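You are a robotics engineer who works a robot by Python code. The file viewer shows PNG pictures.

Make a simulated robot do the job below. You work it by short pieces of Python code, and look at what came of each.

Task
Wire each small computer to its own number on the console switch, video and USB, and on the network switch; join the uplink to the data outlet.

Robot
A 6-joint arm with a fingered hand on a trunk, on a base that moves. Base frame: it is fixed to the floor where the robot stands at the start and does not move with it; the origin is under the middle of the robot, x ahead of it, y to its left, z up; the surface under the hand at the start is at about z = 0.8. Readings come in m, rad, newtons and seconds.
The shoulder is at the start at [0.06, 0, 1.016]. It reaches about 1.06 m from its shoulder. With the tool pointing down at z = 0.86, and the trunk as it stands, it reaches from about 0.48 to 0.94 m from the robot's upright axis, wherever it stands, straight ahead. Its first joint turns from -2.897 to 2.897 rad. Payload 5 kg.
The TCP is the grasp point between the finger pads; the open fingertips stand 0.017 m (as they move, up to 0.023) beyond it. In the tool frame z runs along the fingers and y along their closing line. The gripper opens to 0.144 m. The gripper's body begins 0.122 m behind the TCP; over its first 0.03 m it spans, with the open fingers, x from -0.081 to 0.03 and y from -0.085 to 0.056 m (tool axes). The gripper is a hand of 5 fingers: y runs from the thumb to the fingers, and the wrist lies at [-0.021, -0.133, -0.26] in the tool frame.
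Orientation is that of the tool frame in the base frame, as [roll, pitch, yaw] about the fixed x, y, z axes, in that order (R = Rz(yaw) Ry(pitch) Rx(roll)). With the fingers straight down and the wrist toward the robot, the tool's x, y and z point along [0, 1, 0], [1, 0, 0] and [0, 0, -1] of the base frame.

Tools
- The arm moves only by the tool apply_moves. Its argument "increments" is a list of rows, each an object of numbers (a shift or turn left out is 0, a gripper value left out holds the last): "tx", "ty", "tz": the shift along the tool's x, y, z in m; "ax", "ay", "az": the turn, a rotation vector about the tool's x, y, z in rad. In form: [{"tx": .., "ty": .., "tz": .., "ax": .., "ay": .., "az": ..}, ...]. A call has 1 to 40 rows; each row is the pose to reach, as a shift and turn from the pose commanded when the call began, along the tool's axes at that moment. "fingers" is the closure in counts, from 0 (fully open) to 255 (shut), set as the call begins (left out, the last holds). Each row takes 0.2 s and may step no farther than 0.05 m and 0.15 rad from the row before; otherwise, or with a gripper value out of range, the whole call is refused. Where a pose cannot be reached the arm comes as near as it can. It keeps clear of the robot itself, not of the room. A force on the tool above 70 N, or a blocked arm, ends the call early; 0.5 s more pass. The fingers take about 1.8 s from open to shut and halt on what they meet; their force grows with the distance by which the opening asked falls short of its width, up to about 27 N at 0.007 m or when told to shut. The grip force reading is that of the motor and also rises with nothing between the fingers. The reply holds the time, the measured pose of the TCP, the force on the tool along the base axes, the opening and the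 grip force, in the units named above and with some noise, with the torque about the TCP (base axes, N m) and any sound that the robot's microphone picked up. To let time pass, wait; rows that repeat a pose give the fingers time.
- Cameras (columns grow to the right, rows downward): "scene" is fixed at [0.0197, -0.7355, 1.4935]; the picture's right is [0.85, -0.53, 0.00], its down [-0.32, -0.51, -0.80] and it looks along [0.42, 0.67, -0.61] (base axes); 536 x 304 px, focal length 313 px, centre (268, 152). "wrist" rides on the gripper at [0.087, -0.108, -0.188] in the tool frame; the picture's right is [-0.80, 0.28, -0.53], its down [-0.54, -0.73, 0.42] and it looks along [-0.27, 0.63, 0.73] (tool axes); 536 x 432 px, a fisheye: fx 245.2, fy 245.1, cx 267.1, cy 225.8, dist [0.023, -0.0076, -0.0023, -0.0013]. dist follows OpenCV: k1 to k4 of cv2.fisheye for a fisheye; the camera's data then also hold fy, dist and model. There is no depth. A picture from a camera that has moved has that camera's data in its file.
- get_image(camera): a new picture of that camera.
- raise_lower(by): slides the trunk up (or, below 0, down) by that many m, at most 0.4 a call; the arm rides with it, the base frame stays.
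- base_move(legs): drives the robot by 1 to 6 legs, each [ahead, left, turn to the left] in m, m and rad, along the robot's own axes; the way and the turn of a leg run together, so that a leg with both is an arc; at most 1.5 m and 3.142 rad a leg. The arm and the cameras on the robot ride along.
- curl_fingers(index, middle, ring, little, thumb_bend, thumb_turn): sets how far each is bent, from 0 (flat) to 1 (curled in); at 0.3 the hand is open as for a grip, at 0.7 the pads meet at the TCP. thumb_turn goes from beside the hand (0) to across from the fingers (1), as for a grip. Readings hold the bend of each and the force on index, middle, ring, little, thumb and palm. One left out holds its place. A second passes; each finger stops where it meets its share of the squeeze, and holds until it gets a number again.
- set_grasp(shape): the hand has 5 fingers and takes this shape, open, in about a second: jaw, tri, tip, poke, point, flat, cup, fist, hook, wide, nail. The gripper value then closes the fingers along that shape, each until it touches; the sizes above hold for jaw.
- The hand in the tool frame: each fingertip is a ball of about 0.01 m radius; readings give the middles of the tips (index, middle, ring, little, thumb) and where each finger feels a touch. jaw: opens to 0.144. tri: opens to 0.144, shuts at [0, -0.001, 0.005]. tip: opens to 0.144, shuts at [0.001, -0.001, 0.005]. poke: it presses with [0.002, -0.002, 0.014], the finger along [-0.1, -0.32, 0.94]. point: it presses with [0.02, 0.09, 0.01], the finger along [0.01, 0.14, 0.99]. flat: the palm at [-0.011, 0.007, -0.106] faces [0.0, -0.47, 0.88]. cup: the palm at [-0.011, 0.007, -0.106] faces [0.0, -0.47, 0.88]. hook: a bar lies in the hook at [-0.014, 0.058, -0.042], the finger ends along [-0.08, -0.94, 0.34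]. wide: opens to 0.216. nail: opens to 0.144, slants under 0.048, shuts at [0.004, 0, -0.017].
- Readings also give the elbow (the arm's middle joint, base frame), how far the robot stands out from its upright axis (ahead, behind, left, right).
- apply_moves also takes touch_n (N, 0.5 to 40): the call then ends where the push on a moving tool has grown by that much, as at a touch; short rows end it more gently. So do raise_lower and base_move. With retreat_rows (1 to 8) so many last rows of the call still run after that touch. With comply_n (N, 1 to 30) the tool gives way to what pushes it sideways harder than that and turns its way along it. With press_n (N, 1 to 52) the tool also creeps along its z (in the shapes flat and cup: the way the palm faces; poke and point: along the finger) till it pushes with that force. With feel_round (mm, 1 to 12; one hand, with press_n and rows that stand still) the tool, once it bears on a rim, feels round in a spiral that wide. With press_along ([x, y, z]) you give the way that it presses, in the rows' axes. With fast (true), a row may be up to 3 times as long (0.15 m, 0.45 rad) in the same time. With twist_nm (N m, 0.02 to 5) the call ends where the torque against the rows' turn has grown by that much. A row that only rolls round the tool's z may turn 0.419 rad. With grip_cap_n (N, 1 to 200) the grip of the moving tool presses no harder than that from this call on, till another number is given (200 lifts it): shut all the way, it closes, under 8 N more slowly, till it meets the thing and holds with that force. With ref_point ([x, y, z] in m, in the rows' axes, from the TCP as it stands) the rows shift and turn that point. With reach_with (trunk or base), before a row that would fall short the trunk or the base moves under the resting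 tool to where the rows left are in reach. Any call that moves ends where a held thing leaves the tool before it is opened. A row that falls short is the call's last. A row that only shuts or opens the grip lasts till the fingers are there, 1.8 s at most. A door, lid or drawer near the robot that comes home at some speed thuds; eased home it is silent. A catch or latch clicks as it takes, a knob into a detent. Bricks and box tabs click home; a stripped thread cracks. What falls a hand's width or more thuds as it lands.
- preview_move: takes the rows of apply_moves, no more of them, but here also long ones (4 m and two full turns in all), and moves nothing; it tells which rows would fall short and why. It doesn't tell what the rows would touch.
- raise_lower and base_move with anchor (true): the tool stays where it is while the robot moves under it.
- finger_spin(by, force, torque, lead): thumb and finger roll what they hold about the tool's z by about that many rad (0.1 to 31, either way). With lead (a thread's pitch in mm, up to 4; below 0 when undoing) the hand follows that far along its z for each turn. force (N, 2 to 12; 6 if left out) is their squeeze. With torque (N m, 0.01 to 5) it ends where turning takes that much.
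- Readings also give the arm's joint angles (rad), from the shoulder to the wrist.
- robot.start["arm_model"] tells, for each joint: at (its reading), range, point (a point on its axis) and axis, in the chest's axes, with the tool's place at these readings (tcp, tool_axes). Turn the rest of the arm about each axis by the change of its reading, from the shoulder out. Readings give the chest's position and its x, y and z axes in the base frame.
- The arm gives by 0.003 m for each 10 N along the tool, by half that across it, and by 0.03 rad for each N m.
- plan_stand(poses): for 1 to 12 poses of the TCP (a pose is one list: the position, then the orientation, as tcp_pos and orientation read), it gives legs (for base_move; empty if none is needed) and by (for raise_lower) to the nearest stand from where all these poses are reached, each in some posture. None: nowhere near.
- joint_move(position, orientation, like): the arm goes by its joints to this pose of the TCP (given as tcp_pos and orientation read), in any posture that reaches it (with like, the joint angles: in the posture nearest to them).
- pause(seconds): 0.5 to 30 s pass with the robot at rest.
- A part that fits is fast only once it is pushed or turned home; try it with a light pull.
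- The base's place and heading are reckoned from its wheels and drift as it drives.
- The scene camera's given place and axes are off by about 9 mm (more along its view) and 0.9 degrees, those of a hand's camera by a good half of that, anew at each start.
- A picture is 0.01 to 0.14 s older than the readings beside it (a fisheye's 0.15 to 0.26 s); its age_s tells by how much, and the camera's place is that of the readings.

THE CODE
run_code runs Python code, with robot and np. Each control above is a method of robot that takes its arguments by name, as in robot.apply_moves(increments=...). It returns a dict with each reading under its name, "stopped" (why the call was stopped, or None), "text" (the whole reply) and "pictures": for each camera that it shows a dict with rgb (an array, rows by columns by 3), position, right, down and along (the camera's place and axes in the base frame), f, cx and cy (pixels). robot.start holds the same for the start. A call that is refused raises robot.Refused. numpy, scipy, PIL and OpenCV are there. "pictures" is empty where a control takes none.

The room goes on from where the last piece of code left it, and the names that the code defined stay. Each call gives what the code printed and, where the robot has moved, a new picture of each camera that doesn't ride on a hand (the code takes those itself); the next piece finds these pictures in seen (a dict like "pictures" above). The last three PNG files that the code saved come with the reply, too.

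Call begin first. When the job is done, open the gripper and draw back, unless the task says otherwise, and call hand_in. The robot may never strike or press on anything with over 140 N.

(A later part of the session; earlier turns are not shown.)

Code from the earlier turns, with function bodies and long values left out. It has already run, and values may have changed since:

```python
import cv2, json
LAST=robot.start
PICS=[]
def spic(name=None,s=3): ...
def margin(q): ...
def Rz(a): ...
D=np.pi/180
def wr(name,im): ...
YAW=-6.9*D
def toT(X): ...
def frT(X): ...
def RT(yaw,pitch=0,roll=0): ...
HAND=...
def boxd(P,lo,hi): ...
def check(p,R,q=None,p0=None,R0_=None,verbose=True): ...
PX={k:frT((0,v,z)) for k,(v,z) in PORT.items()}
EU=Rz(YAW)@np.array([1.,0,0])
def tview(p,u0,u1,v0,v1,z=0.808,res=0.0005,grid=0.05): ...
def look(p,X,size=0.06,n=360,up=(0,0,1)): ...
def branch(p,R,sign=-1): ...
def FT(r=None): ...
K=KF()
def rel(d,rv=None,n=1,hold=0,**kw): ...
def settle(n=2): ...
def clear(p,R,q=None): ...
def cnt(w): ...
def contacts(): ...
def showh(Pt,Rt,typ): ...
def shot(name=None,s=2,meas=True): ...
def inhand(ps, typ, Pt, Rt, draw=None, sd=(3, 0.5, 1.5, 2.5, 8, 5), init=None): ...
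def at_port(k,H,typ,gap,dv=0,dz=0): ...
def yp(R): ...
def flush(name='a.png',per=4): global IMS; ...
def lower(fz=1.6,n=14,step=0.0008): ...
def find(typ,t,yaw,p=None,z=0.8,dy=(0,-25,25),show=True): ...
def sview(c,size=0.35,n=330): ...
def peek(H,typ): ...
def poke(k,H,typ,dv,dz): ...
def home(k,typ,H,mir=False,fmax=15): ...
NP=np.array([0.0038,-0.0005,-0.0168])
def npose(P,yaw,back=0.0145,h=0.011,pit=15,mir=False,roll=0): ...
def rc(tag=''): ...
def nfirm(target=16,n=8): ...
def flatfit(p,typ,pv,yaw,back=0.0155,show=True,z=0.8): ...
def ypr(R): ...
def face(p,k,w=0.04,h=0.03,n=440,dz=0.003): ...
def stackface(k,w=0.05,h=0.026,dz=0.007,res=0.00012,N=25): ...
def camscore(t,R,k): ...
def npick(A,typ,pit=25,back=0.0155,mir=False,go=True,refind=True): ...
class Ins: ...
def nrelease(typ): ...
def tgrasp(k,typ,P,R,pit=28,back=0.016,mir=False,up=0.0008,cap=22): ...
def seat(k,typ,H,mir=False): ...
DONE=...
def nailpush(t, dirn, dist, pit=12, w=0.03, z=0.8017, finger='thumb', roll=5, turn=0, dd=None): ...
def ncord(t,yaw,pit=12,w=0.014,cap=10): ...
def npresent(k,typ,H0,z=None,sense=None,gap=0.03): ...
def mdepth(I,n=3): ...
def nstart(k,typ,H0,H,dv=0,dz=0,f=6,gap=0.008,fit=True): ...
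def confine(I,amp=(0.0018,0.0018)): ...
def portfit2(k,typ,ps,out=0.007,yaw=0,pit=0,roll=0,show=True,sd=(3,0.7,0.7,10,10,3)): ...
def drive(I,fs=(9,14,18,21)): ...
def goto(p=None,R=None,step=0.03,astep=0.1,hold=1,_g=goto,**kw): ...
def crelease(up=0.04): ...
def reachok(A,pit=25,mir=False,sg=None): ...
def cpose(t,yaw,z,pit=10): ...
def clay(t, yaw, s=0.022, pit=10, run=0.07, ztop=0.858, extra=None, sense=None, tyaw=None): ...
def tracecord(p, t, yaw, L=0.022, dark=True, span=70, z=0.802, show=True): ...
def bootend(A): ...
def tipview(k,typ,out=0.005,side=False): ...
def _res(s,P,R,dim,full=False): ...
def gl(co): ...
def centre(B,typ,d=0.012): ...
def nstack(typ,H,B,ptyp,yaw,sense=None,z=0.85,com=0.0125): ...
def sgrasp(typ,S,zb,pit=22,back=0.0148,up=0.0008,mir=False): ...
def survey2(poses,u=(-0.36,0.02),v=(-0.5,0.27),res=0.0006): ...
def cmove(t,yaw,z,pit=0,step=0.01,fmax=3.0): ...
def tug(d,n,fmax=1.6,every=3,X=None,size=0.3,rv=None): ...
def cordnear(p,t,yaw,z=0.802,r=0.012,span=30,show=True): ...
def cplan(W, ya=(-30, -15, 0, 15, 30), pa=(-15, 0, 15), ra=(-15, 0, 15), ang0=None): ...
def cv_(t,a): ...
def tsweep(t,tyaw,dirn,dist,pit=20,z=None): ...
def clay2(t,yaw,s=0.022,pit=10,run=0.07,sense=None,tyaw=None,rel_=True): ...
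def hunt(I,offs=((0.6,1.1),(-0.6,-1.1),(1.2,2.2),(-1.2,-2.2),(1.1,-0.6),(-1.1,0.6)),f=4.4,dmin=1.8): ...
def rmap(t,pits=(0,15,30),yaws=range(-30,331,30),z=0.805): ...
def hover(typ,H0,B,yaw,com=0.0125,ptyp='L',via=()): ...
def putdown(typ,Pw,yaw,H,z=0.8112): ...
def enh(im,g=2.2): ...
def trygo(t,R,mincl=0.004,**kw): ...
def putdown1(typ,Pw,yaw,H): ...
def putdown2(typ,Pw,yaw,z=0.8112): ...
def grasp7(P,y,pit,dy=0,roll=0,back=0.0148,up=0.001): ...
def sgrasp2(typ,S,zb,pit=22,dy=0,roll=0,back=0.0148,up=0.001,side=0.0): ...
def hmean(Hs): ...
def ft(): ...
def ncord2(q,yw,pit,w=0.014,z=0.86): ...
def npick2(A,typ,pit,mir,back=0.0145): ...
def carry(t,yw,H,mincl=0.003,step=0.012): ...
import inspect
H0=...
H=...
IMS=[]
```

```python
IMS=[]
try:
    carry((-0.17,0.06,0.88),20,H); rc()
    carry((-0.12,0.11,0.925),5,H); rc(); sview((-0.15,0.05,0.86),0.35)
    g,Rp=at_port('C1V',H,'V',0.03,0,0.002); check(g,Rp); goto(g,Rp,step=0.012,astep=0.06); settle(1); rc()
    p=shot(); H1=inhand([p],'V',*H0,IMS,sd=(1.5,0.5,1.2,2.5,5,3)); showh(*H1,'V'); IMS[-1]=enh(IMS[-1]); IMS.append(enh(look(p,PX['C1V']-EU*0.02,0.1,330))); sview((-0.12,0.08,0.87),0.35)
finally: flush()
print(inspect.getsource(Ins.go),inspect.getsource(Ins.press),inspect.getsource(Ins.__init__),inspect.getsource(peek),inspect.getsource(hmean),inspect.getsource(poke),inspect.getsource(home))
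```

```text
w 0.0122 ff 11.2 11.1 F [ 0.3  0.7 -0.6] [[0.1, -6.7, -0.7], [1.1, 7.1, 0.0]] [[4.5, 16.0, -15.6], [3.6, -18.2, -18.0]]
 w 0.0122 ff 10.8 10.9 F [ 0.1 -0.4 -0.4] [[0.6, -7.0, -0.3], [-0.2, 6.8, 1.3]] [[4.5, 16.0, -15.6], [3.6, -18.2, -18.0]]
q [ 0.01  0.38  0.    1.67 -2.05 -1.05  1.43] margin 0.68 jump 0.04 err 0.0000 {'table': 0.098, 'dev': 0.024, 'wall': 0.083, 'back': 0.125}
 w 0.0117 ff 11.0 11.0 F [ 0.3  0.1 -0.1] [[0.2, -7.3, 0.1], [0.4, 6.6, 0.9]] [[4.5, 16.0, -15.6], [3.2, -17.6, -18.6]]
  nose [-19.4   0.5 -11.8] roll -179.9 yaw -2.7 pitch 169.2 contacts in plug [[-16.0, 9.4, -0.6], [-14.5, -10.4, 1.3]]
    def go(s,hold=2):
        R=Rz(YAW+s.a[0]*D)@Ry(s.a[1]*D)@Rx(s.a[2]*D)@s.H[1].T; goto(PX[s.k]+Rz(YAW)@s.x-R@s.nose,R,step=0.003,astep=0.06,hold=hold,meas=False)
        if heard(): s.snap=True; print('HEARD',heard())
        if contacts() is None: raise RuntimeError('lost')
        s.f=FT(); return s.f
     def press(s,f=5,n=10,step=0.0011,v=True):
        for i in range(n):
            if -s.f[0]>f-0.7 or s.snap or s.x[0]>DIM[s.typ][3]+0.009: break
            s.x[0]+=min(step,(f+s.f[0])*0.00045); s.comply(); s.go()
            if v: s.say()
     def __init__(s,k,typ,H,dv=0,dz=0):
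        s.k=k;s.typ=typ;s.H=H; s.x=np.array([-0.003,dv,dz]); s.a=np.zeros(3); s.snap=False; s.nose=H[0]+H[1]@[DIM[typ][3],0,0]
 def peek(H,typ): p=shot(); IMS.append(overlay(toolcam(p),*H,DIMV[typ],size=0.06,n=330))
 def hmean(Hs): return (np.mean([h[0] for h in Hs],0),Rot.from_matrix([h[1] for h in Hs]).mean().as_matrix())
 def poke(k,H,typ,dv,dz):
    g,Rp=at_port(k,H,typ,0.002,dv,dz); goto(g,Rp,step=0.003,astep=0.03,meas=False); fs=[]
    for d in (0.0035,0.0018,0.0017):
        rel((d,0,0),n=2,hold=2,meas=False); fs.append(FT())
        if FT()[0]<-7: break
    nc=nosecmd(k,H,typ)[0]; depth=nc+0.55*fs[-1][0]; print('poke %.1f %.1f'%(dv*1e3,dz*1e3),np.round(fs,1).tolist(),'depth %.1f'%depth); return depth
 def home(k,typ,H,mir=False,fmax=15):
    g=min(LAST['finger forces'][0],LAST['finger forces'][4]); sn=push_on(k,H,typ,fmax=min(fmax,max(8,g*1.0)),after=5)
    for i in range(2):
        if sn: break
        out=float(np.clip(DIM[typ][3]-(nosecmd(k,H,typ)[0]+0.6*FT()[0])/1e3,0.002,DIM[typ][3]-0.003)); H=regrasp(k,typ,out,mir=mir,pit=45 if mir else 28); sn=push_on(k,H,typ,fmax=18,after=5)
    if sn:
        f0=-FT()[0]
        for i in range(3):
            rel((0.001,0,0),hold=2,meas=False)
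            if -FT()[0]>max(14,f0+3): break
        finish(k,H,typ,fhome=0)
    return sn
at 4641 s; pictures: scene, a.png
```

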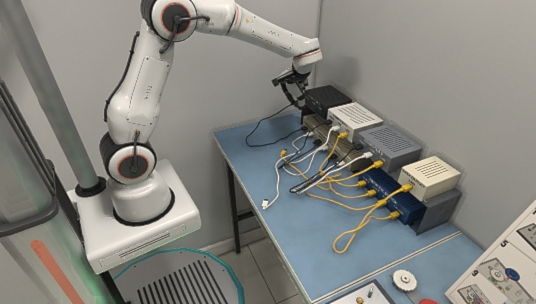

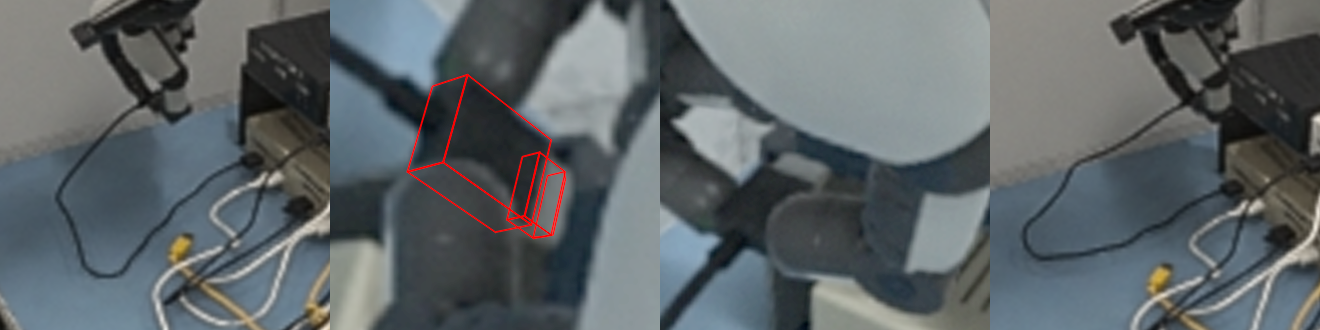

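```python
IMS=[]
try:
    Hs=[]
    for d in ((-0.04,-0.005,0),(-0.015,-0.02,0)):
        rel(d,n=4); settle(1); p=shot(); H1=inhand([p],'V',*H,IMS,sd=(1.5,0.5,1.2,2.5,6,3)); showh(*H1,'V'); IMS[-1]=enh(IMS[-1]); Hs.append(H1); IMS.append(enh(look(p,K.p+K.R@H1[0]-EU*0.006,0.05,330)))
finally: flush()
```

```text
nose [-19.2   0.3 -11.6] roll 179.7 yaw -1.9 pitch 168.6 contacts in plug [[-16.1, 9.2, -0.0], [-15.9, -10.2, 1.0]]
  nose [-19.2   0.3 -11.5] roll 179.8 yaw -1.7 pitch 168.5 contacts in plug [[-16.3, 9.8, 0.3], [-16.1, -10.6, 2.6]]
at 4647 s; pictures: scene, a.png
```

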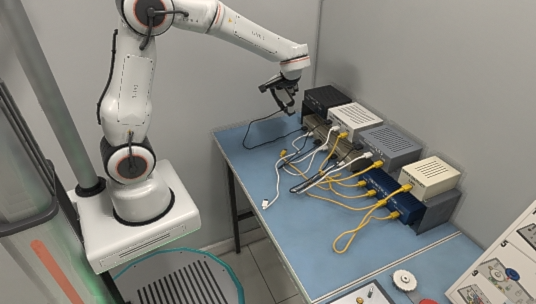

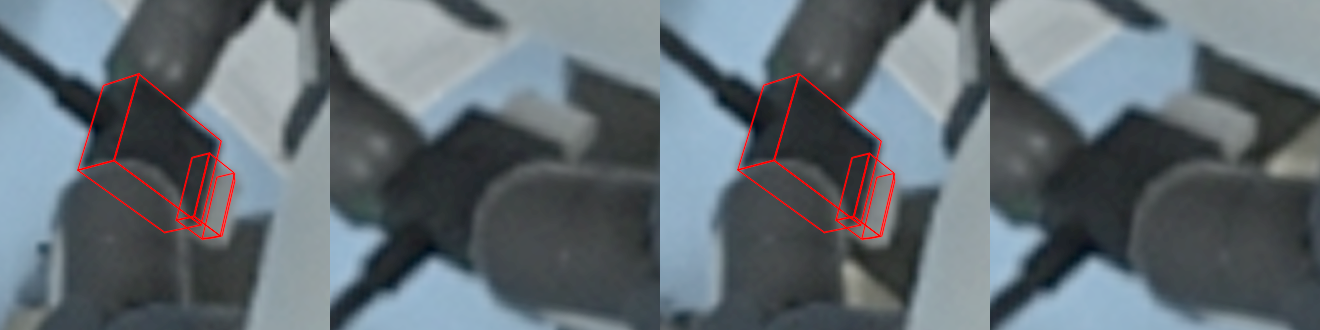

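```python
H=hmean(Hs)
g,Rp=at_port('C1V',H,'V',-0.0085,0,0); print(yp(Rp))
P=toT(g+HAND[:,:3]@Rp.T); d=boxd(P,(0,-0.48,0.8),(0.2,0.16,0.968))-HAND[:,3]
for i in np.argsort(d)[:12]: print(np.round(HAND[i],3),np.round(P[i],3),round(d[i],3))
print(len(HAND), toT(PX['C1V']))
p=PICS[-1]; wr('w.png',cv2.resize(enh(p['rgb']),None,fx=2,fy=2,interpolation=cv2.INTER_CUBIC)); sview(toT(K.p)+[0,0,0.04],0.22,660); wr('s.png',IMS[-1]); IMS=[]
```

```text
(np.float64(178.18621658675997), np.float64(-11.44688992536016))
[-0.015  0.01  -0.055  0.012] [-0.004  0.125  0.973] -0.005
[0.    0.018 0.005 0.009] [-0.006  0.133  0.911] -0.003
[-0.015  0.043 -0.06   0.013] [-0.004  0.158  0.978] -0.002
[ 0.    -0.018  0.004  0.009] [-0.008  0.097  0.912] -0.001
[ 0.    -0.032 -0.02   0.013] [-0.013  0.083  0.936] -0.0
[ 0.003  0.036 -0.02   0.012] [-0.014  0.151  0.935] 0.002
[ 0.    -0.05  -0.055  0.017] [-0.021  0.065  0.97 ] 0.004
[-0.04   0.005 -0.065  0.012] [0.018 0.119 0.988] 0.008
[ 0.006  0.052 -0.055  0.013] [-0.023  0.168  0.969] 0.011
[-0.04   0.04  -0.07   0.013] [0.019 0.154 0.993] 0.012
[-0.06   0.    -0.075  0.012] [0.036 0.114 1.002] 0.022
[ 0.   -0.05 -0.1   0.03] [-0.029  0.066  1.014] 0.025
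21 [0.     0.115  0.9315]
at 4647 s; pictures: w.png, s.png
```

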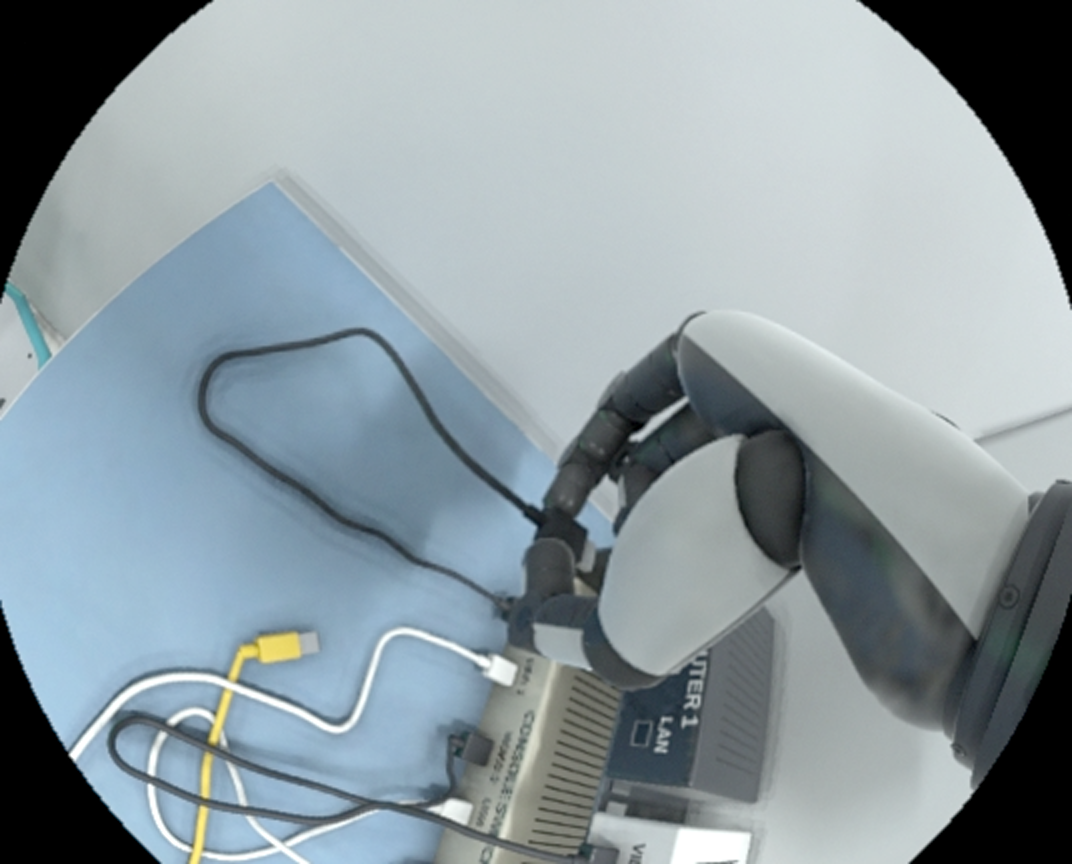

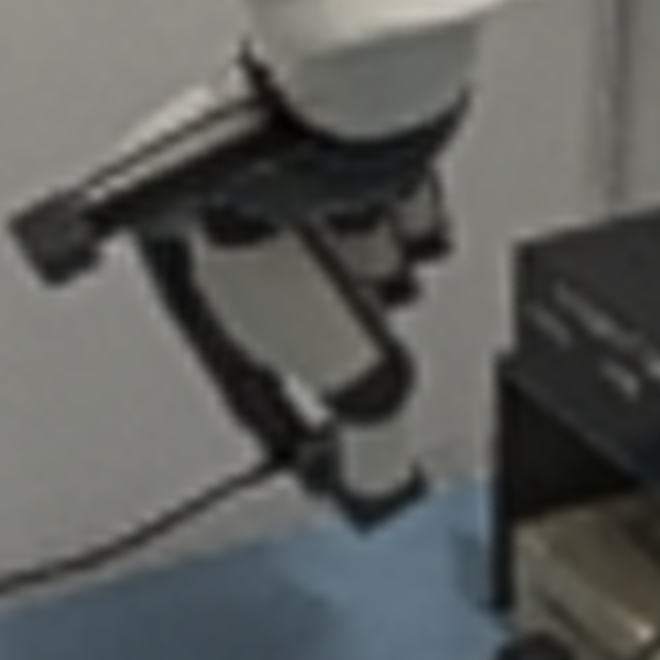

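```python
IMS=[]
try:
    g,Rp=at_port('C1V',H,'V',0.03,0,0); goto(g,Rp,step=0.012,astep=0.06); settle(1)
    p=shot(); H1=inhand([p],'V',*H,IMS,sd=(1.0,0.5,1.0,2.5,5,2)); showh(*H1,'V'); IMS[-1]=enh(IMS[-1])
    H=hmean([H,H1])
    I=nstart('C1V','V',H,H,gap=0.006,fit=False,f=4); IMS[-1]=enh(IMS[-1]); print(LAST['finger forces'])
finally: flush()
```

```text
nose [-19.1   0.2 -11.2] roll 179.4 yaw -2.0 pitch 168.2 contacts in plug [[-16.2, 9.8, -0.5], [-16.7, -10.6, 2.5]]
 x [-0.5  0.   0. ] a [0. 0. 0.] F [-2.5 -0.6  4.4] d -1.6 ff 24.3 24.3
 x [ 0.2 -0.2  0.5] a [0. 0. 0.] F [-4.4  0.8  3.1] d -1.8 ff 24.7 24.4
nose [0.1 0.7 1.6]
 w 0.0116 ff 24.7 24.4 F [-4.9  0.4  3.2] [[-0.9, -5.5, -0.2], [0.2, 7.8, -0.2]] [[4.5, 15.0, -15.8], [2.9, -18.2, -17.9]]
[24.7, 0.4, 0.3, 0.0, 24.4, 0.0]
at 4657 s; pictures: scene, a.png
```

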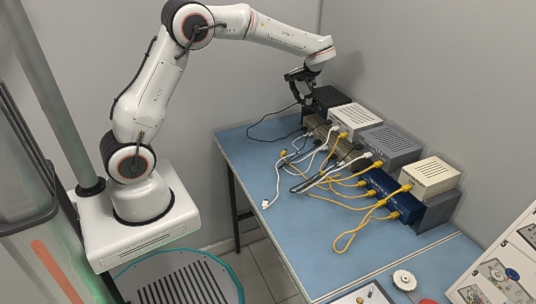

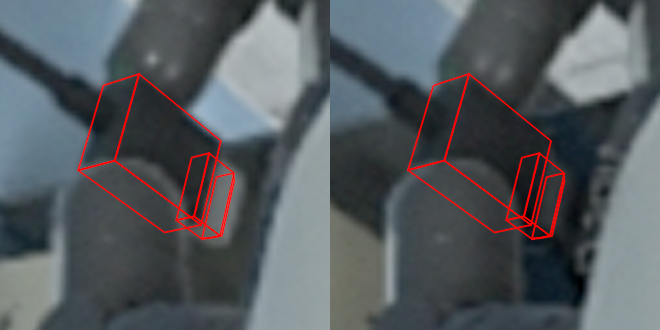

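```python
IMS=[]
try:
    ts=[]
    for i in range(4):
        rel((0,0,0),hold=2,meas=False); ts.append(np.r_[FT(),np.array(LAST['torque'])@Rz(YAW)])
    print(np.round(np.mean(ts,0),3)); print(LAST['touch'],LAST['finger forces'])
    print('nose rel tcp',np.round((K.R@(H[0]+H[1]@[0.0085,0,0]))@Rz(YAW),4))
    p=shot(); IMS.append(np.clip(look(p,PX['C1V']-EU*0.005,0.06,330).astype(float)*4,0,255).astype(np.uint8)); sview(toT(PX['C1V'])+[-0.01,0,0.02],0.15)
    IMS.append(np.clip(look(p,PX['C1V']+[0,0,0.02],0.14,330).astype(float)*3,0,255).astype(np.uint8))
finally: flush()
```

```text
[-4.671  0.253  3.155  0.081 -0.224  0.04 ]
[[0.0033, 0.0087, -0.0168], None, [-0.0407, 0.0075, -0.0565], None, [0.0032, -0.0116, -0.0185]] [24.6, 0.4, 6.8, 0.1, 24.3, 0.0]
nose rel tcp [ 0.0165 -0.0004  0.015 ]
at 4660 s; pictures: scene, a.png
```

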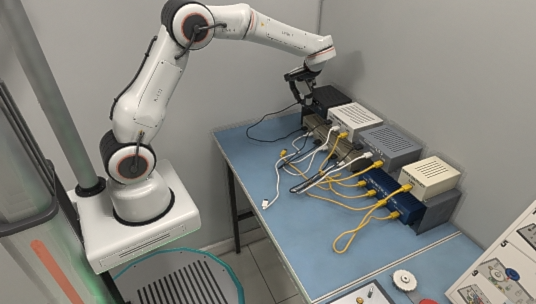

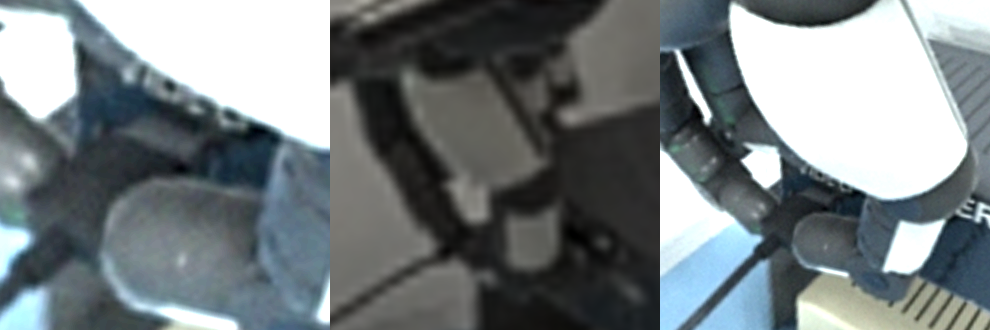

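```python
IMS=[]
try:
    rel((-0.006,0,0.002),n=3,hold=1); rc(); rel((-0.05,0,0.0),n=4)
    carry((-0.14,0.08,0.90),15,H); carry((-0.17,0.05,0.845),25,H); settle(1); rc()
    p=shot(); B=find('L',(-0.150,0.010),31,p); IMS[-1]=enh(IMS[-1])
    H=inhand([p],'V',*H,IMS,sd=(1.5,0.5,1.2,1.5,6,3)); showh(*H,'V'); IMS[-1]=enh(IMS[-1])
    IMS.append(enh(tview(p,-0.30,-0.08,-0.07,0.15,z=0.806,res=0.22/330*0.9999)))
finally: flush()
```

```text
w 0.0118 ff 13.7 13.7 F [-0.1 -0.4  0.8] [[-0.1, -7.0, -0.9], [0.9, 7.0, -0.1]] [[4.2, 16.4, -15.9], [3.5, -18.2, -18.0]]
 w 0.0119 ff 11.9 11.9 F [-0.9 -0.3 -0.5] [[-0.6, -7.2, -0.5], [0.4, 7.3, 1.0]] [[4.2, 16.4, -15.9], [3.5, -18.2, -18.0]]
find L [-0.148   0.0103  0.8056] yaw 37.5 [0.19]
  nose [-20.    0.4 -12.4] roll 179.7 yaw -2.7 pitch 170.8 contacts in plug [[-15.9, 9.6, -0.4], [-16.0, -10.2, 0.8]]
at 4670 s; pictures: scene, a.png
```

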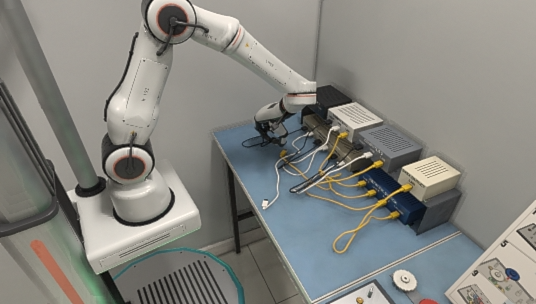

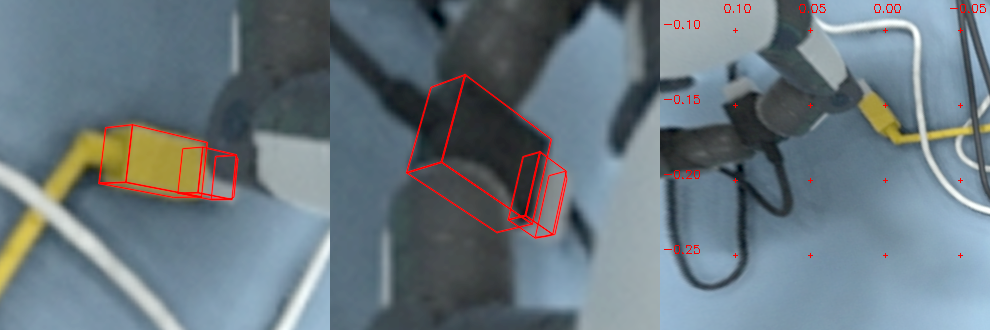

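```python
IMS=[]
def nrepitch(typ,cB,ty,a0,a1,h,cap=2.0):
    bm=np.array([0.0038,-0.001,-0.0169])
    def pose(a,z): R=RT(ty,a); return np.r_[cB[:2],z]-R@bm,R
    goto(*pose(a0,h+0.015),step=0.008,astep=0.06); settle(1); goto(*pose(a0,h+0.003),step=0.003,touch_n=3)
    lower(fz=1.2,n=7,step=0.0007); hh=(K.p+K.R@bm)[2]; rc('rest h %.1f'%((hh-0.8)*1e3))
    rel((0,0,0),hold=4,fingers=255,grip_cap_n=cap,meas=False); rc('light')
    n=int(abs(a1-a0)/6)+1
    for a,z in zip(np.linspace(a0,a1,n+1)[1:],np.linspace(hh,min(hh,h)-0.0005,n+1)[1:]):
        goto(*pose(a,z),step=0.003,astep=0.04,hold=2,meas=False); rc('a %.0f h %.1f'%(a,(z-0.8)*1e3))
        if contacts() is None: raise RuntimeError('lost')
try:
    cB=centre(B,'L')+Rz(YAW+33*D)@[0.001,0,0]
    nrepitch('V',cB,211,-10,-33,0.8162)
    p=shot(); IMS.append(enh(look(p,cB+[0,0,0.01],0.08,330)))
    H0=flatfit(p,'V',np.mean(contacts(),0),31,back=0.016,z=0.8112); showh(*H0,'V'); IMS[-1]=enh(IMS[-1])
finally: flush()
```

```text
rest h 16.7 w 0.0121 ff 12.8 12.8 F [-0.1 -0.3  1.4] [[-0.9, -7.6, -0.1], [0.2, 7.9, 0.3]] [[4.2, 16.4, -15.9], [3.1, -17.9, -17.9]]
light w 0.0125 ff 4.2 4.4 F [0.1 0.1 1.3] [[0.2, -6.6, -0.2], [0.1, 8.4, 0.2]] [[3.9, 15.8, -15.2], [3.0, -19.1, -17.8]]
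a -16 h 16.5 w 0.0124 ff 4.1 4.0 F [0.1 0.3 2. ] [[-0.4, -6.3, 0.0], [0.0, 8.2, 0.6]] [[3.9, 15.8, -15.2], [3.0, -19.1, -17.8]]
a -22 h 16.2 w 0.0124 ff 4.2 4.0 F [-0.2 -0.1  1.7] [[0.4, -6.6, -0.4], [0.0, 8.1, 0.2]] [[3.9, 15.8, -15.2], [3.0, -19.1, -17.8]]
a -27 h 16.0 w 0.0124 ff 4.2 4.2 F [0.1 0.1 2.1] [[-0.1, -6.9, -1.2], [-0.1, 7.8, 1.0]] [[3.9, 15.8, -15.2], [3.0, -19.1, -17.8]]
a -33 h 15.7 w 0.0124 ff 4.1 4.4 F [ 0.5 -0.1  2.2] [[0.2, -6.5, -1.1], [-0.8, 7.8, 1.0]] [[3.9, 15.8, -15.2], [3.2, -18.5, -18.3]]
  nose [-17.8  -0.   -2.6] roll 179.8 yaw -1.5 pitch 147.1 contacts in plug [[-17.0, 9.7, -0.8], [-16.2, -10.5, 1.2]]
at 4686 s; pictures: scene, a.png
```

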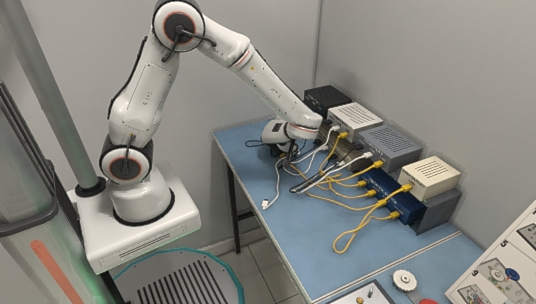

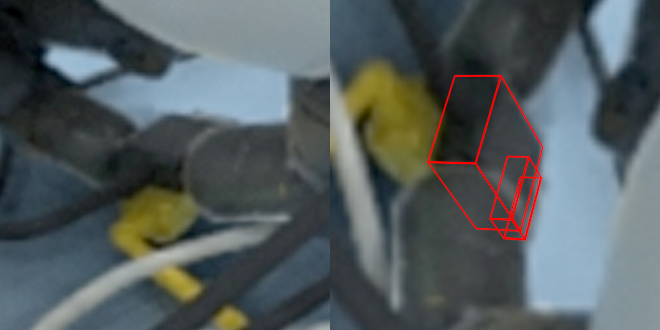

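```python
IMS=[]
try:
    rel((0,0,0),hold=5,fingers=255,grip_cap_n=200,meas=False); rc('firm')
    rel((0,0,0.012),n=3); rel((-0.015,0.03,0.03),n=4); rc()
    carry((-0.15,0.09,0.90),10,H0); carry((-0.10,0.10,0.93),0,H0); settle(1); Hs=[]
    for i in range(2):
        p=shot(); H1=inhand([p],'V',*H0,IMS,sd=(1.2,0.5,1.2,2.0,7,3)); showh(*H1,'V'); IMS[-1]=enh(IMS[-1]); Hs.append(H1); IMS.append(enh(look(p,K.p+K.R@H1[0]-EU*0.006,0.05,330)))
        if i==0: rel((0.02,0.012,0.0),n=3); settle(1)
    rc()
finally: flush()
```

```text
firm w 0.0121 ff 12.4 12.5 F [0.3 0.1 1.7] [[-0.2, -6.4, -1.1], [0.1, 6.3, 0.2]] [[5.3, 15.4, -15.4], [1.8, -17.5, -18.4]]
 w 0.0121 ff 12.3 12.4 F [-0.5  0.1  0.6] [[-0.7, -5.8, -1.0], [1.7, 7.0, 0.1]] [[5.3, 15.4, -15.4], [1.8, -17.5, -18.4]]
  nose [-19.1   0.8  -4.9] roll 179.5 yaw -2.9 pitch 152.4 contacts in plug [[-16.1, 9.8, -0.8], [-17.4, -10.6, 1.9]]
  nose [-19.    0.7  -4.8] roll 179.6 yaw -3.0 pitch 152.1 contacts in plug [[-16.7, 9.7, -0.6], [-16.7, -10.9, 2.2]]
 w 0.012 ff 12.4 12.5 F [-0.2  0.   0.1] [[-0.4, -6.8, 0.0], [-0.1, 6.0, 0.1]] [[4.4, 15.9, -16.2], [1.8, -17.5, -18.4]]
at 4698 s; pictures: scene, a.png
```

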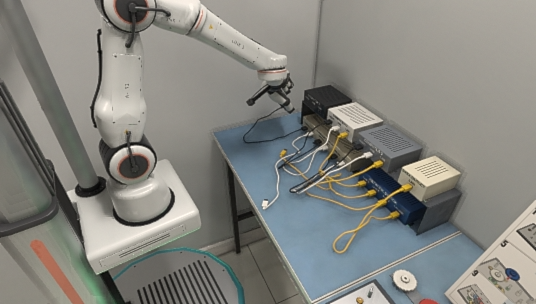

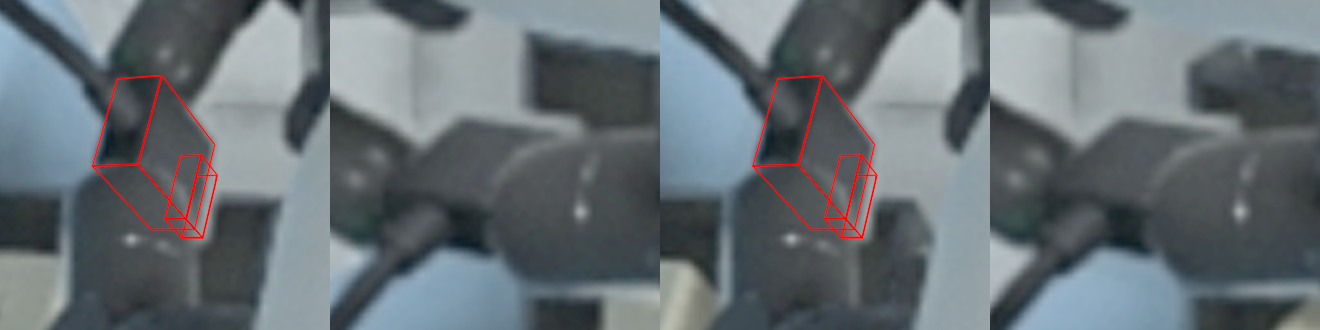

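```python
IMS=[]
try:
    H=hmean(Hs); g,Rp=at_port('C1V',H,'V',0.02,0,0); check(g,Rp); goto(g,Rp,step=0.012,astep=0.06); settle(1)
    I=nstart('C1V','V',H,H,gap=0.006,fit=False,f=4); IMS[-1]=enh(IMS[-1]); print(LAST['finger forces'],LAST['touch'])
finally: flush()
```

```text
q [-0.01  0.29  0.    1.84 -1.94 -0.79  1.09] margin 0.55 jump 0.07 err 0.0000 {'table': 0.105, 'dev': 0.022, 'wall': 0.083, 'back': 0.133}
 x [-0.5  0.   0. ] a [0. 0. 0.] F [ 0.1 -0.1 -0.7] d -0.4 ff 12.6 12.5
 x [ 0.7  0.  -0.2] a [0. 0. 0.] F [-0.1 -0.  -0.2] d 0.7 ff 12.6 12.7
 x [ 1.9  0.  -0.2] a [0. 0. 0.] F [-2.6 -0.2 -0.2] d 0.7 ff 17.6 18.1
 x [ 2.5  0.  -0.2] a [0. 0. 0.] F [-0.9  1.1 -1.2] d 2.1 ff 24.9 24.2
 x [ 3.7  0.3 -0.5] a [0. 0. 0.] F [-2.3 -0.2 -0.3] d 2.7 ff 28.2 25.9
 x [ 4.5  0.3 -0.5] a [0. 0. 0.] F [-1.6  0.9 -0. ] d 3.8 ff 19.4 17.7
 x [ 5.6  0.6 -0.5] a [0. 0. 0.] F [-3.9  2.3 -0.9] d 3.8 ff 26.3 25.0
nose [ 4.   0.8 -1. ]
 w 0.012 ff 26.3 25.2 F [-4.1  1.4 -0.5] [[-0.1, -7.4, 0.9], [0.3, 7.2, -1.4]] [[4.5, 16.5, -16.2], [2.9, -17.5, -17.1]]
[26.3, 0.1, 0.1, 0.1, 25.2, 0.0] [[0.0044, 0.0091, -0.0153], None, None, None, [0.0032, -0.0103, -0.0185]]
at 4713 s; pictures: scene, a.png
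```

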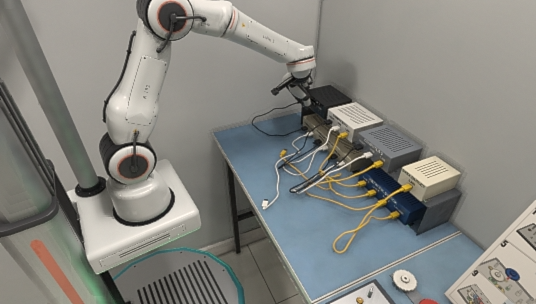

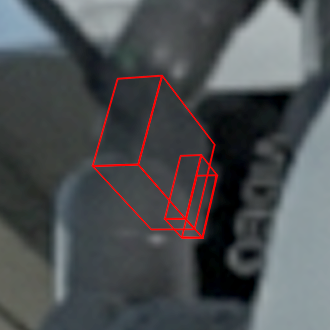

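```python
IMS=[]
try:
    print(confine(I,amp=(0.0014,0.0012))); peek(H,'V'); IMS[-1]=np.clip(IMS[-1].astype(float)*2.5,0,255).astype(np.uint8); rc()
    IMS.append(np.clip(look(PICS[-1],PX['C1V']-EU*0.012,0.06,330).astype(float)*3,0,255).astype(np.uint8)); sview(toT(PX['C1V'])+[-0.015,0,0.0],0.1)
finally: flush()
```

```text
probe x [ 5.6  2.  -0.5] a [0. 0. 0.] F [-3.9 -1.3 -0.2] d 3.8 ff 25.0 27.1
probe x [ 5.6 -0.8 -0.5] a [0. 0. 0.] F [-4.1  2.6 -0.7] d 3.7 ff 27.1 25.2
probe x [5.6 1.1 0.7] a [0. 0. 0.] F [-4.4 -0.4 -0.9] d 3.6 ff 27.3 26.8
probe x [ 5.6  1.1 -1.7] a [0. 0. 0.] F [-5.8 -1.2  0.3] d 3.0 ff 27.2 27.9
[np.float64(3.8696454310107624), np.float64(1.23)]
 w 0.0124 ff 27.1 27.8 F [-5.1 -0.8  0. ] [[0.1, -7.7, 1.0], [0.7, 5.9, 0.2]] [[4.5, 16.5, -16.2], [1.9, -16.9, -18.5]]
at 4718 s; pictures: scene, a.png
```

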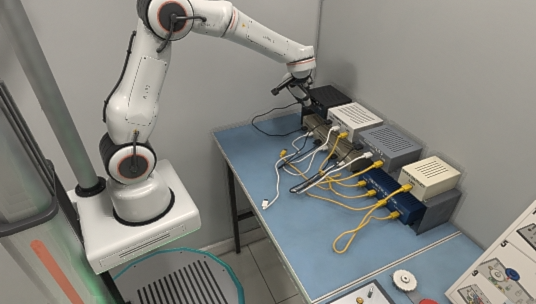

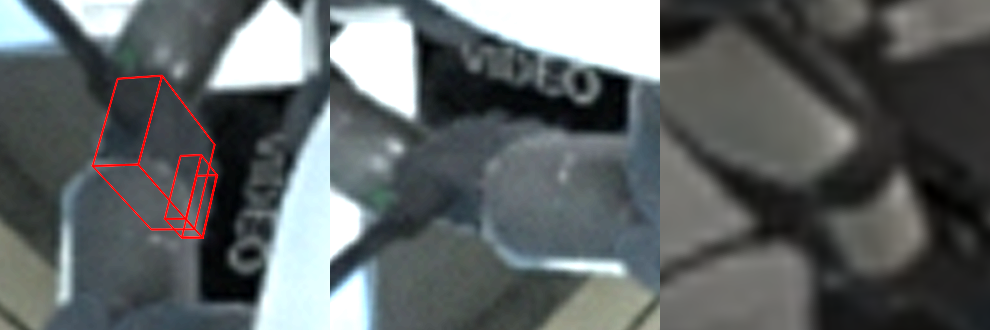

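```python
IMS=[]
try:
    I.press(9); sn=drive(I,fs=(13,16,19)); print(sn,LAST['finger forces']); rc()
    if sn: seat('C1V','V',I.H); DONE.append('C1V')
    IMS=[enh(i) for i in IMS]; sview(toT(PX['C1V'])+[-0.015,0,0.0],0.15)
finally: flush()
```

```text
x [ 6.7  1.1 -1.2] a [0. 0. 0.] F [-6.3 -0.9 -0.5] d 3.9 ff 27.1 28.3
 x [ 7.8  0.8 -1.2] a [0. 0. 0.] F [-7.9 -1.5 -0.1] d 4.2 ff 28.1 28.5
 x [ 8.3  0.4 -1.2] a [0. 0. 0.] F [-8.5 -0.2 -0.2] d 4.5 ff 27.8 28.8
drive [ 7.1  0.7 -1.4] x [10.5  0.4 -1.5] a [0. 0. 0.] F [-12.4  -0.   -0.7] d 4.9 ff 28.5 29.7
HEARD ['heard: snap']
drive [11.6  0.4 -1.8] x [15.5 -0.  -2.1] a [0. 0. 0.] F [-13.7  -1.5   0.3] d 9.3 ff 27.8 29.5
True [27.8, 2.7, 0.0, 0.0, 29.5, 0.0]
 w 0.0134 ff 27.8 29.5 F [-13.7  -1.5   0.3] [[-0.8, -5.2, 0.7], [0.2, 6.3, 0.6]] [[4.1, 14.8, -17.5], [1.6, -18.0, -18.7]]
home [11.6  0.8  0. ] [-19.2  -0.8   0.2] []
pull [ 9.5  0.6 -2.1] [ 3.2 -0.  -0.4]
portfit C1V gap 0.6 [-0.1 -0. ] ypr [ 0.6 -0.5  0.1] [np.float64(0.027)]
at 4737 s; pictures: scene, a.png
```

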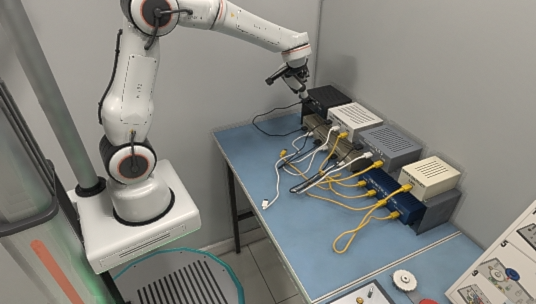

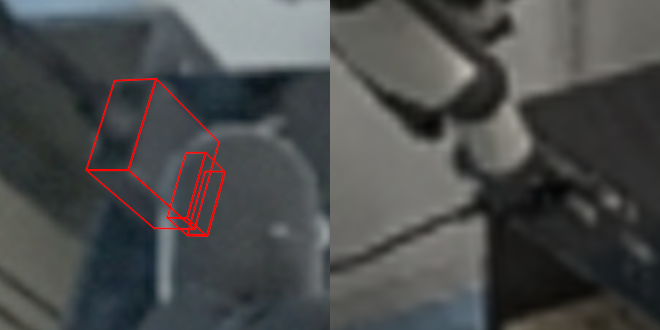

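```python
IMS=[]
try:
    rel((-0.05,0,0.02),n=4)
    assert trygo((-0.13,0.02,0.96),RT(200,-10))
    assert trygo((-0.24,-0.13,0.92),RT(235,0)); settle(1); p=shot()
    wr('t.png',enh(tview(p,-0.38,-0.02,-0.32,0.12,res=0.0006)))
    s=spic(); wr('s.png',cv2.resize(s['rgb'][80:250,220:420],None,fx=5,fy=5,interpolation=cv2.INTER_CUBIC))
finally: flush()
```

```text
at 4745 s; pictures: scene, t.png, s.png
```

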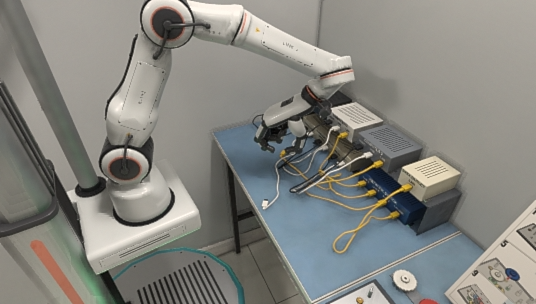

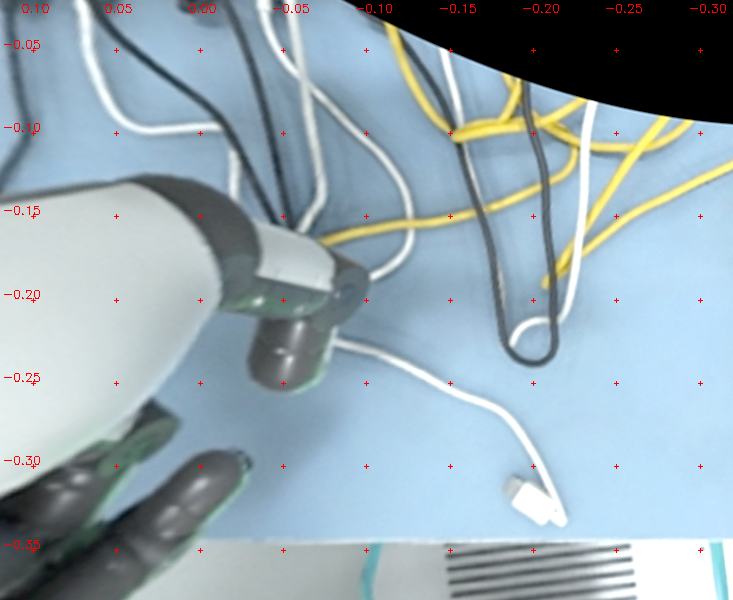

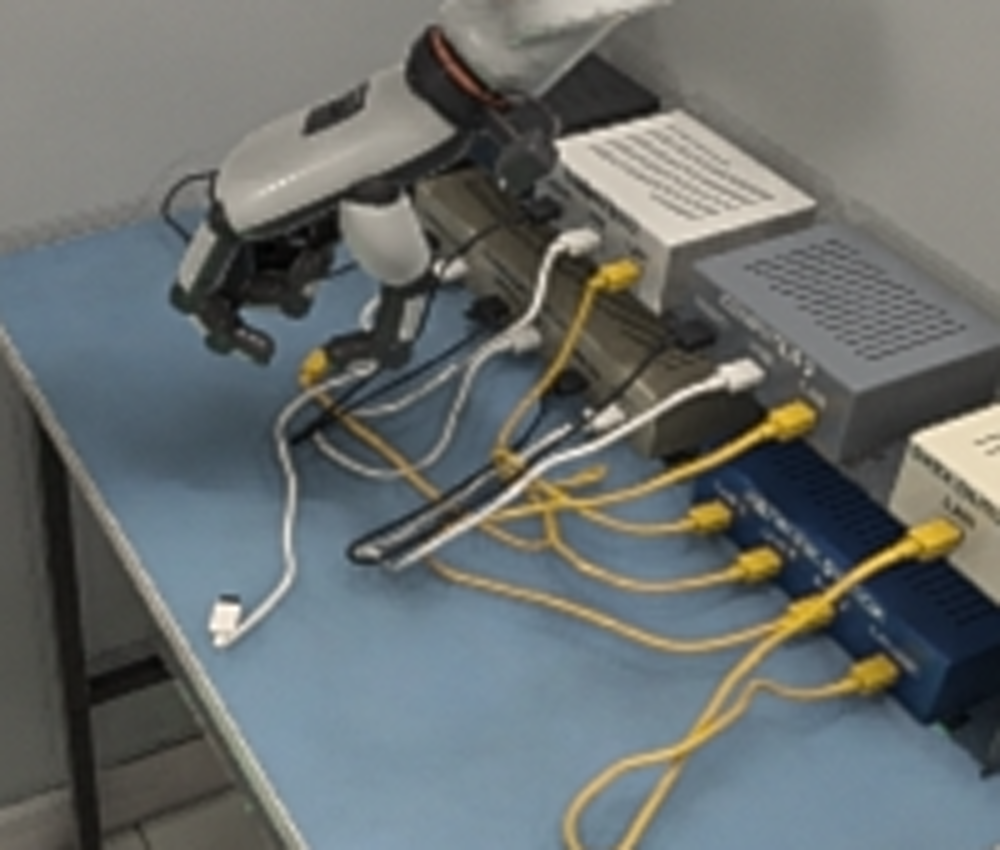

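```python
for t in ((-0.283,-0.192,0.805),(-0.26,-0.1,0.805),(-0.24,0.04,0.805),(-0.28,0.05,0.95)):
  print(t)
  for pit in (-10,5,20):
    row=[]
    for y in (0,30,60,90,120,150,180,210,240,270,300,330):
        g,R=cpose(t[:2],y,t[2],pit); s=''
        for sg in (-1,1):
            q=branch(g,R,sg)
            if q is None: s+='--'; continue
            cl=clear(g,R,q); m=margin(q)
            if m>0.04 and min(cl['wall'],cl['dev'])>0.003: s+=('B' if sg<0 else 'A')+'%d'%min(9,int(m*10))
            else: s+='--'
        row.append('%d:%s'%(y,s))
    print('%4d'%pit,' '.join(row))
```

```text
(-0.283, -0.192, 0.805)
 -10 0:B1A2 30:B0A0 60:---- 90:---- 120:---- 150:B1A1 180:B3-- 210:B5A0 240:B4A4 270:B2A6 300:--A6 330:--A4
   5 0:B0A0 30:---- 60:---- 90:---- 120:B1A1 150:B3A3 180:B5A1 210:B5-- 240:B3A1 270:B0A4 300:--A4 330:--A2
  20 0:---- 30:---- 60:---- 90:B0A0 120:B3A3 150:B5A5 180:B6A3 210:B4A0 240:B2-- 270:--A1 300:--A2 330:B1A1
(-0.26, -0.1, 0.805)
 -10 0:--A3 30:B1A1 60:---- 90:---- 120:---- 150:B0A0 180:B3A0 210:B4-- 240:B5A2 270:B3A5 300:B1A6 330:--A5
   5 0:B1A1 30:---- 60:---- 90:---- 120:B0A0 150:B2A2 180:B4A3 210:B6-- 240:B4-- 270:B2A2 300:--A5 330:--A4
  20 0:---- 30:---- 60:---- 90:---- 120:B2A2 150:B4A4 180:B6A4 210:B5A1 240:B3-- 270:B1A0 300:--A1 330:B0A2
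(-0.24, 0.04, 0.805)
 -10 0:--A6 30:B1A4 60:B2A2 90:B0A0 120:---- 150:B0A0 180:B2A2 210:B4-- 240:B6-- 270:B5A3 300:B3A7 330:--A7
   5 0:--A4 30:B2A2 60:---- 90:---- 120:B0A0 150:B2A2 180:B4A4 210:B6A2 240:B5-- 270:B4A1 300:B1A4 330:--A6
  20 0:B2A2 30:---- 60:---- 90:---- 120:B1A1 150:B4A4 180:B6A6 210:B7A4 240:B5A0 270:B3-- 300:---- 330:----
(-0.28, 0.05, 0.95)
 -10 0:--A6 30:--A4 60:B1A2 90:B1A1 120:---- 150:B1A1 180:B2A2 210:B4A1 240:B6-- 270:B7A4 300:B5A6 330:B2A6
   5 0:--A4 30:--A2 60:B1A1 90:---- 120:B1A1 150:B2A2 180:B4A4 210:B6A3 240:B7-- 270:B6A2 300:B3A6 330:B0--
  20 0:--A3 30:B0A0 60:---- 90:---- 120:B1A1 150:B3A3 180:B6A6 210:B8A3 240:B6-- 270:B5A1 300:---- 330:----
at 4745 s; pictures: none, as the robot has not moved
```

```python
IMS=[]
try:
    assert trygo((-0.275,-0.165,0.86),RT(215,0),fingers=cnt(0.014)); settle(1); p=shot()
    A=find('U',(-0.316,-0.191),55,p)
    q,hd=cordnear(p,(-0.285,-0.193),28,z=0.802,r=0.009)
    IMS.append(tview(p,-0.36,-0.2,-0.27,-0.11,z=0.804,res=0.16/330*0.9999,grid=0.02))
finally: flush()
```

```text
find U [-0.3156 -0.1914  0.804 ] yaw 55.1 [0.27]
cord at [-0.2851 -0.1929] heading 34 score 152
at 4748 s; pictures: scene, a.png
```

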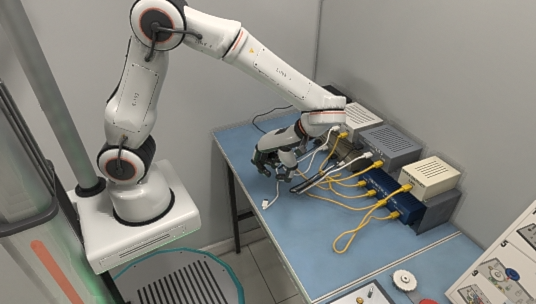

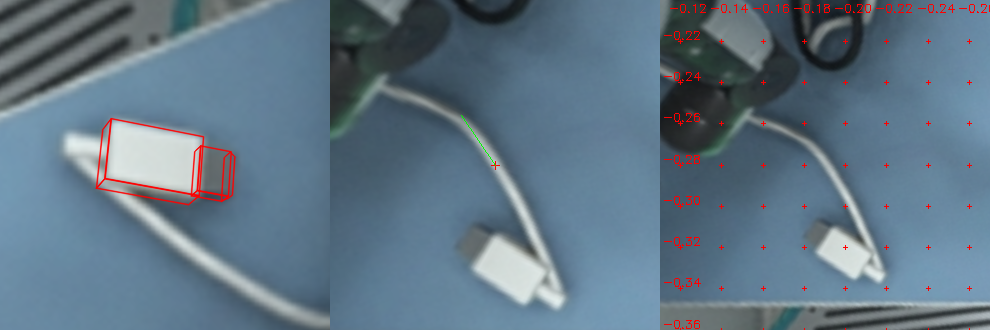

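```python
IMS=[]
try:
    q=np.array([-0.283,-0.1918]); ncord2(q,211,0); rc()
    cmove((-0.268,-0.205),195,0.807,pit=0,step=0.006); IMS.append(look(shot(),frT((-0.305,-0.205,0.804)),0.12,330))
    cmove((-0.258,-0.228),168,0.807,pit=5,step=0.006); settle(1); IMS.append(look(shot(),frT((-0.3,-0.21,0.804)),0.12,330))
    IMS.append(tview(PICS[-1],-0.36,-0.2,-0.27,-0.11,z=0.804,res=0.16/330*0.9999,grid=0.02))
finally: flush()
```

```text
[ 0.56  0.43  0.    1.93 -2.31 -1.61  0.89] 0.55 {'table': np.float64(-0.02), 'dev': np.float64(0.154), 'wall': np.float64(0.344), 'back': np.float64(0.269)}
ball h 11.5 [0.8 0.6 3.7]
 w 0.0 ff 0.1 0.0 F [-0.6  0.6 -0.3] None [[4.7, 8.3, -16.1], [3.2, -8.5, -16.7]]
cmove [-0.268 -0.205  0.806] [ 0.4 -0.4  0.4]
cmove [-0.258 -0.227  0.807] [ 0.3 -0.2 -0.6]
at 4768 s; pictures: scene, a.png
```

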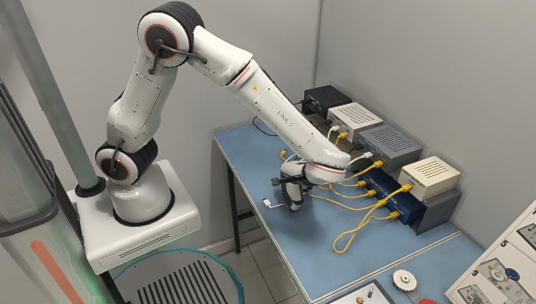

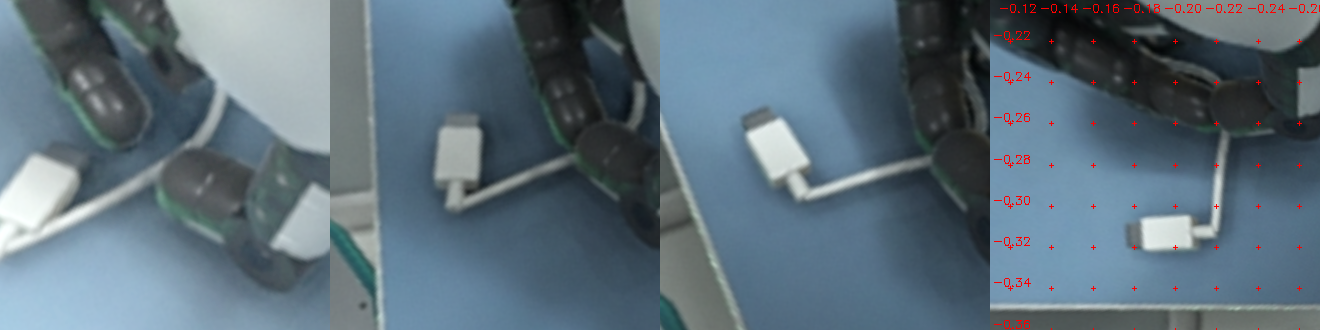

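```python
IMS=[]
try:
    rel((0,0,-0.002),hold=1); crelease(0.05); settle(1); p=shot(); A=find('U',(-0.313,-0.184),90,p)
    IMS.append(tview(p,-0.36,-0.2,-0.27,-0.11,z=0.804,res=0.16/330*0.9999,grid=0.02))
    for pit in (0,5,10,15):
        g,Rp=npose(*A,back=0.0145,pit=pit,mir=True); qq=branch(g,Rp,-1); print(pit,np.round(qq,2),round(margin(qq),2),clear(g,Rp,qq))
finally: flush()
```

```text
find U [-0.315 -0.185  0.804] yaw 90.1 [0.2]
0 [ 0.32  0.38  0.    2.02 -2.76 -1.65  0.36] 0.1 {'table': np.float64(-0.02), 'dev': np.float64(0.138), 'wall': np.float64(0.299), 'back': np.float64(0.256)}
5 [ 0.36  0.39  0.    2.   -2.71 -1.68  0.28] 0.15 {'table': np.float64(-0.019), 'dev': np.float64(0.14), 'wall': np.float64(0.307), 'back': np.float64(0.256)}
10 [ 0.41  0.4   0.    1.98 -2.66 -1.71  0.2 ] 0.21 {'table': np.float64(-0.019), 'dev': np.float64(0.141), 'wall': np.float64(0.315), 'back': np.float64(0.255)}
15 [ 0.45  0.42  0.    1.96 -2.6  -1.74  0.12] 0.26 {'table': np.float64(-0.018), 'dev': np.float64(0.141), 'wall': np.float64(0.323), 'back': np.float64(0.255)}
at 4773 s; pictures: scene, a.png
```

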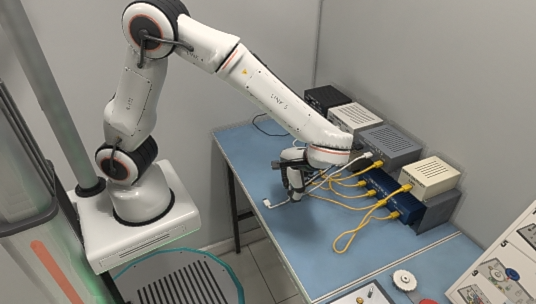

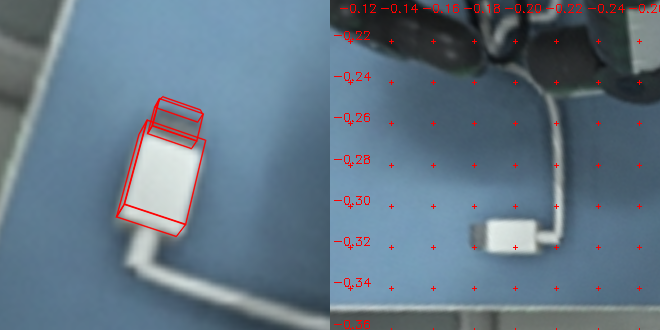

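```python
IMS=[]
try:
    H0=npick2(A,'U',4,True,back=0.0145)
    rel((0.005,0,0.015),n=3,hold=1); rc('lifted'); p=shot(); IMS.append(look(p,K.p+K.R@NP,0.09,330))
    H=inhand([p],'U',*H0,IMS,sd=(2,0.5,1.2,1.5,5,3)); showh(*H,'U')
finally: flush()
```

```text
[ 0.36  0.38  0.    2.01 -2.72 -1.67  0.29] 0.14 {'table': np.float64(-0.019), 'dev': np.float64(0.139), 'wall': np.float64(0.305), 'back': np.float64(0.256)}
find U [-0.3147 -0.1881  0.804 ] yaw 88.2 [0.36]
ball h 11.8
down w 0.027 ff 3.4 0.0 F [-0.6 -0.5  2.5] None [[2.8, 24.0, -15.4], [2.9, -24.7, -17.4]]
shut w 0.009 ff 17.3 16.8 F [-0.4  0.5  3. ] [[-4.6, -6.1, 6.2], [-2.0, 8.7, 8.1]] [[5.3, 13.4, -16.6], [2.9, -17.6, -17.9]]
  nose [-19.5   0.6  -7.4] roll -179.9 yaw -3.4 pitch 176.0 contacts in plug [[-10.6, 7.2, -0.5], [-12.4, -8.4, 0.8]]
lifted w 0.0076 ff 16.4 16.2 F [ 0.9 -0.4 -0.7] [[-4.0, -6.6, 6.3], [-2.2, 7.9, 6.3]] [[6.3, 12.8, -15.5], [3.8, -17.8, -17.0]]
  nose [-18.9  -1.  -10.2] roll -179.7 yaw -1.6 pitch -179.7 contacts in plug [[-12.1, 7.5, -1.8], [-10.9, -8.7, -0.2]]
at 4796 s; pictures: scene, a.png
```

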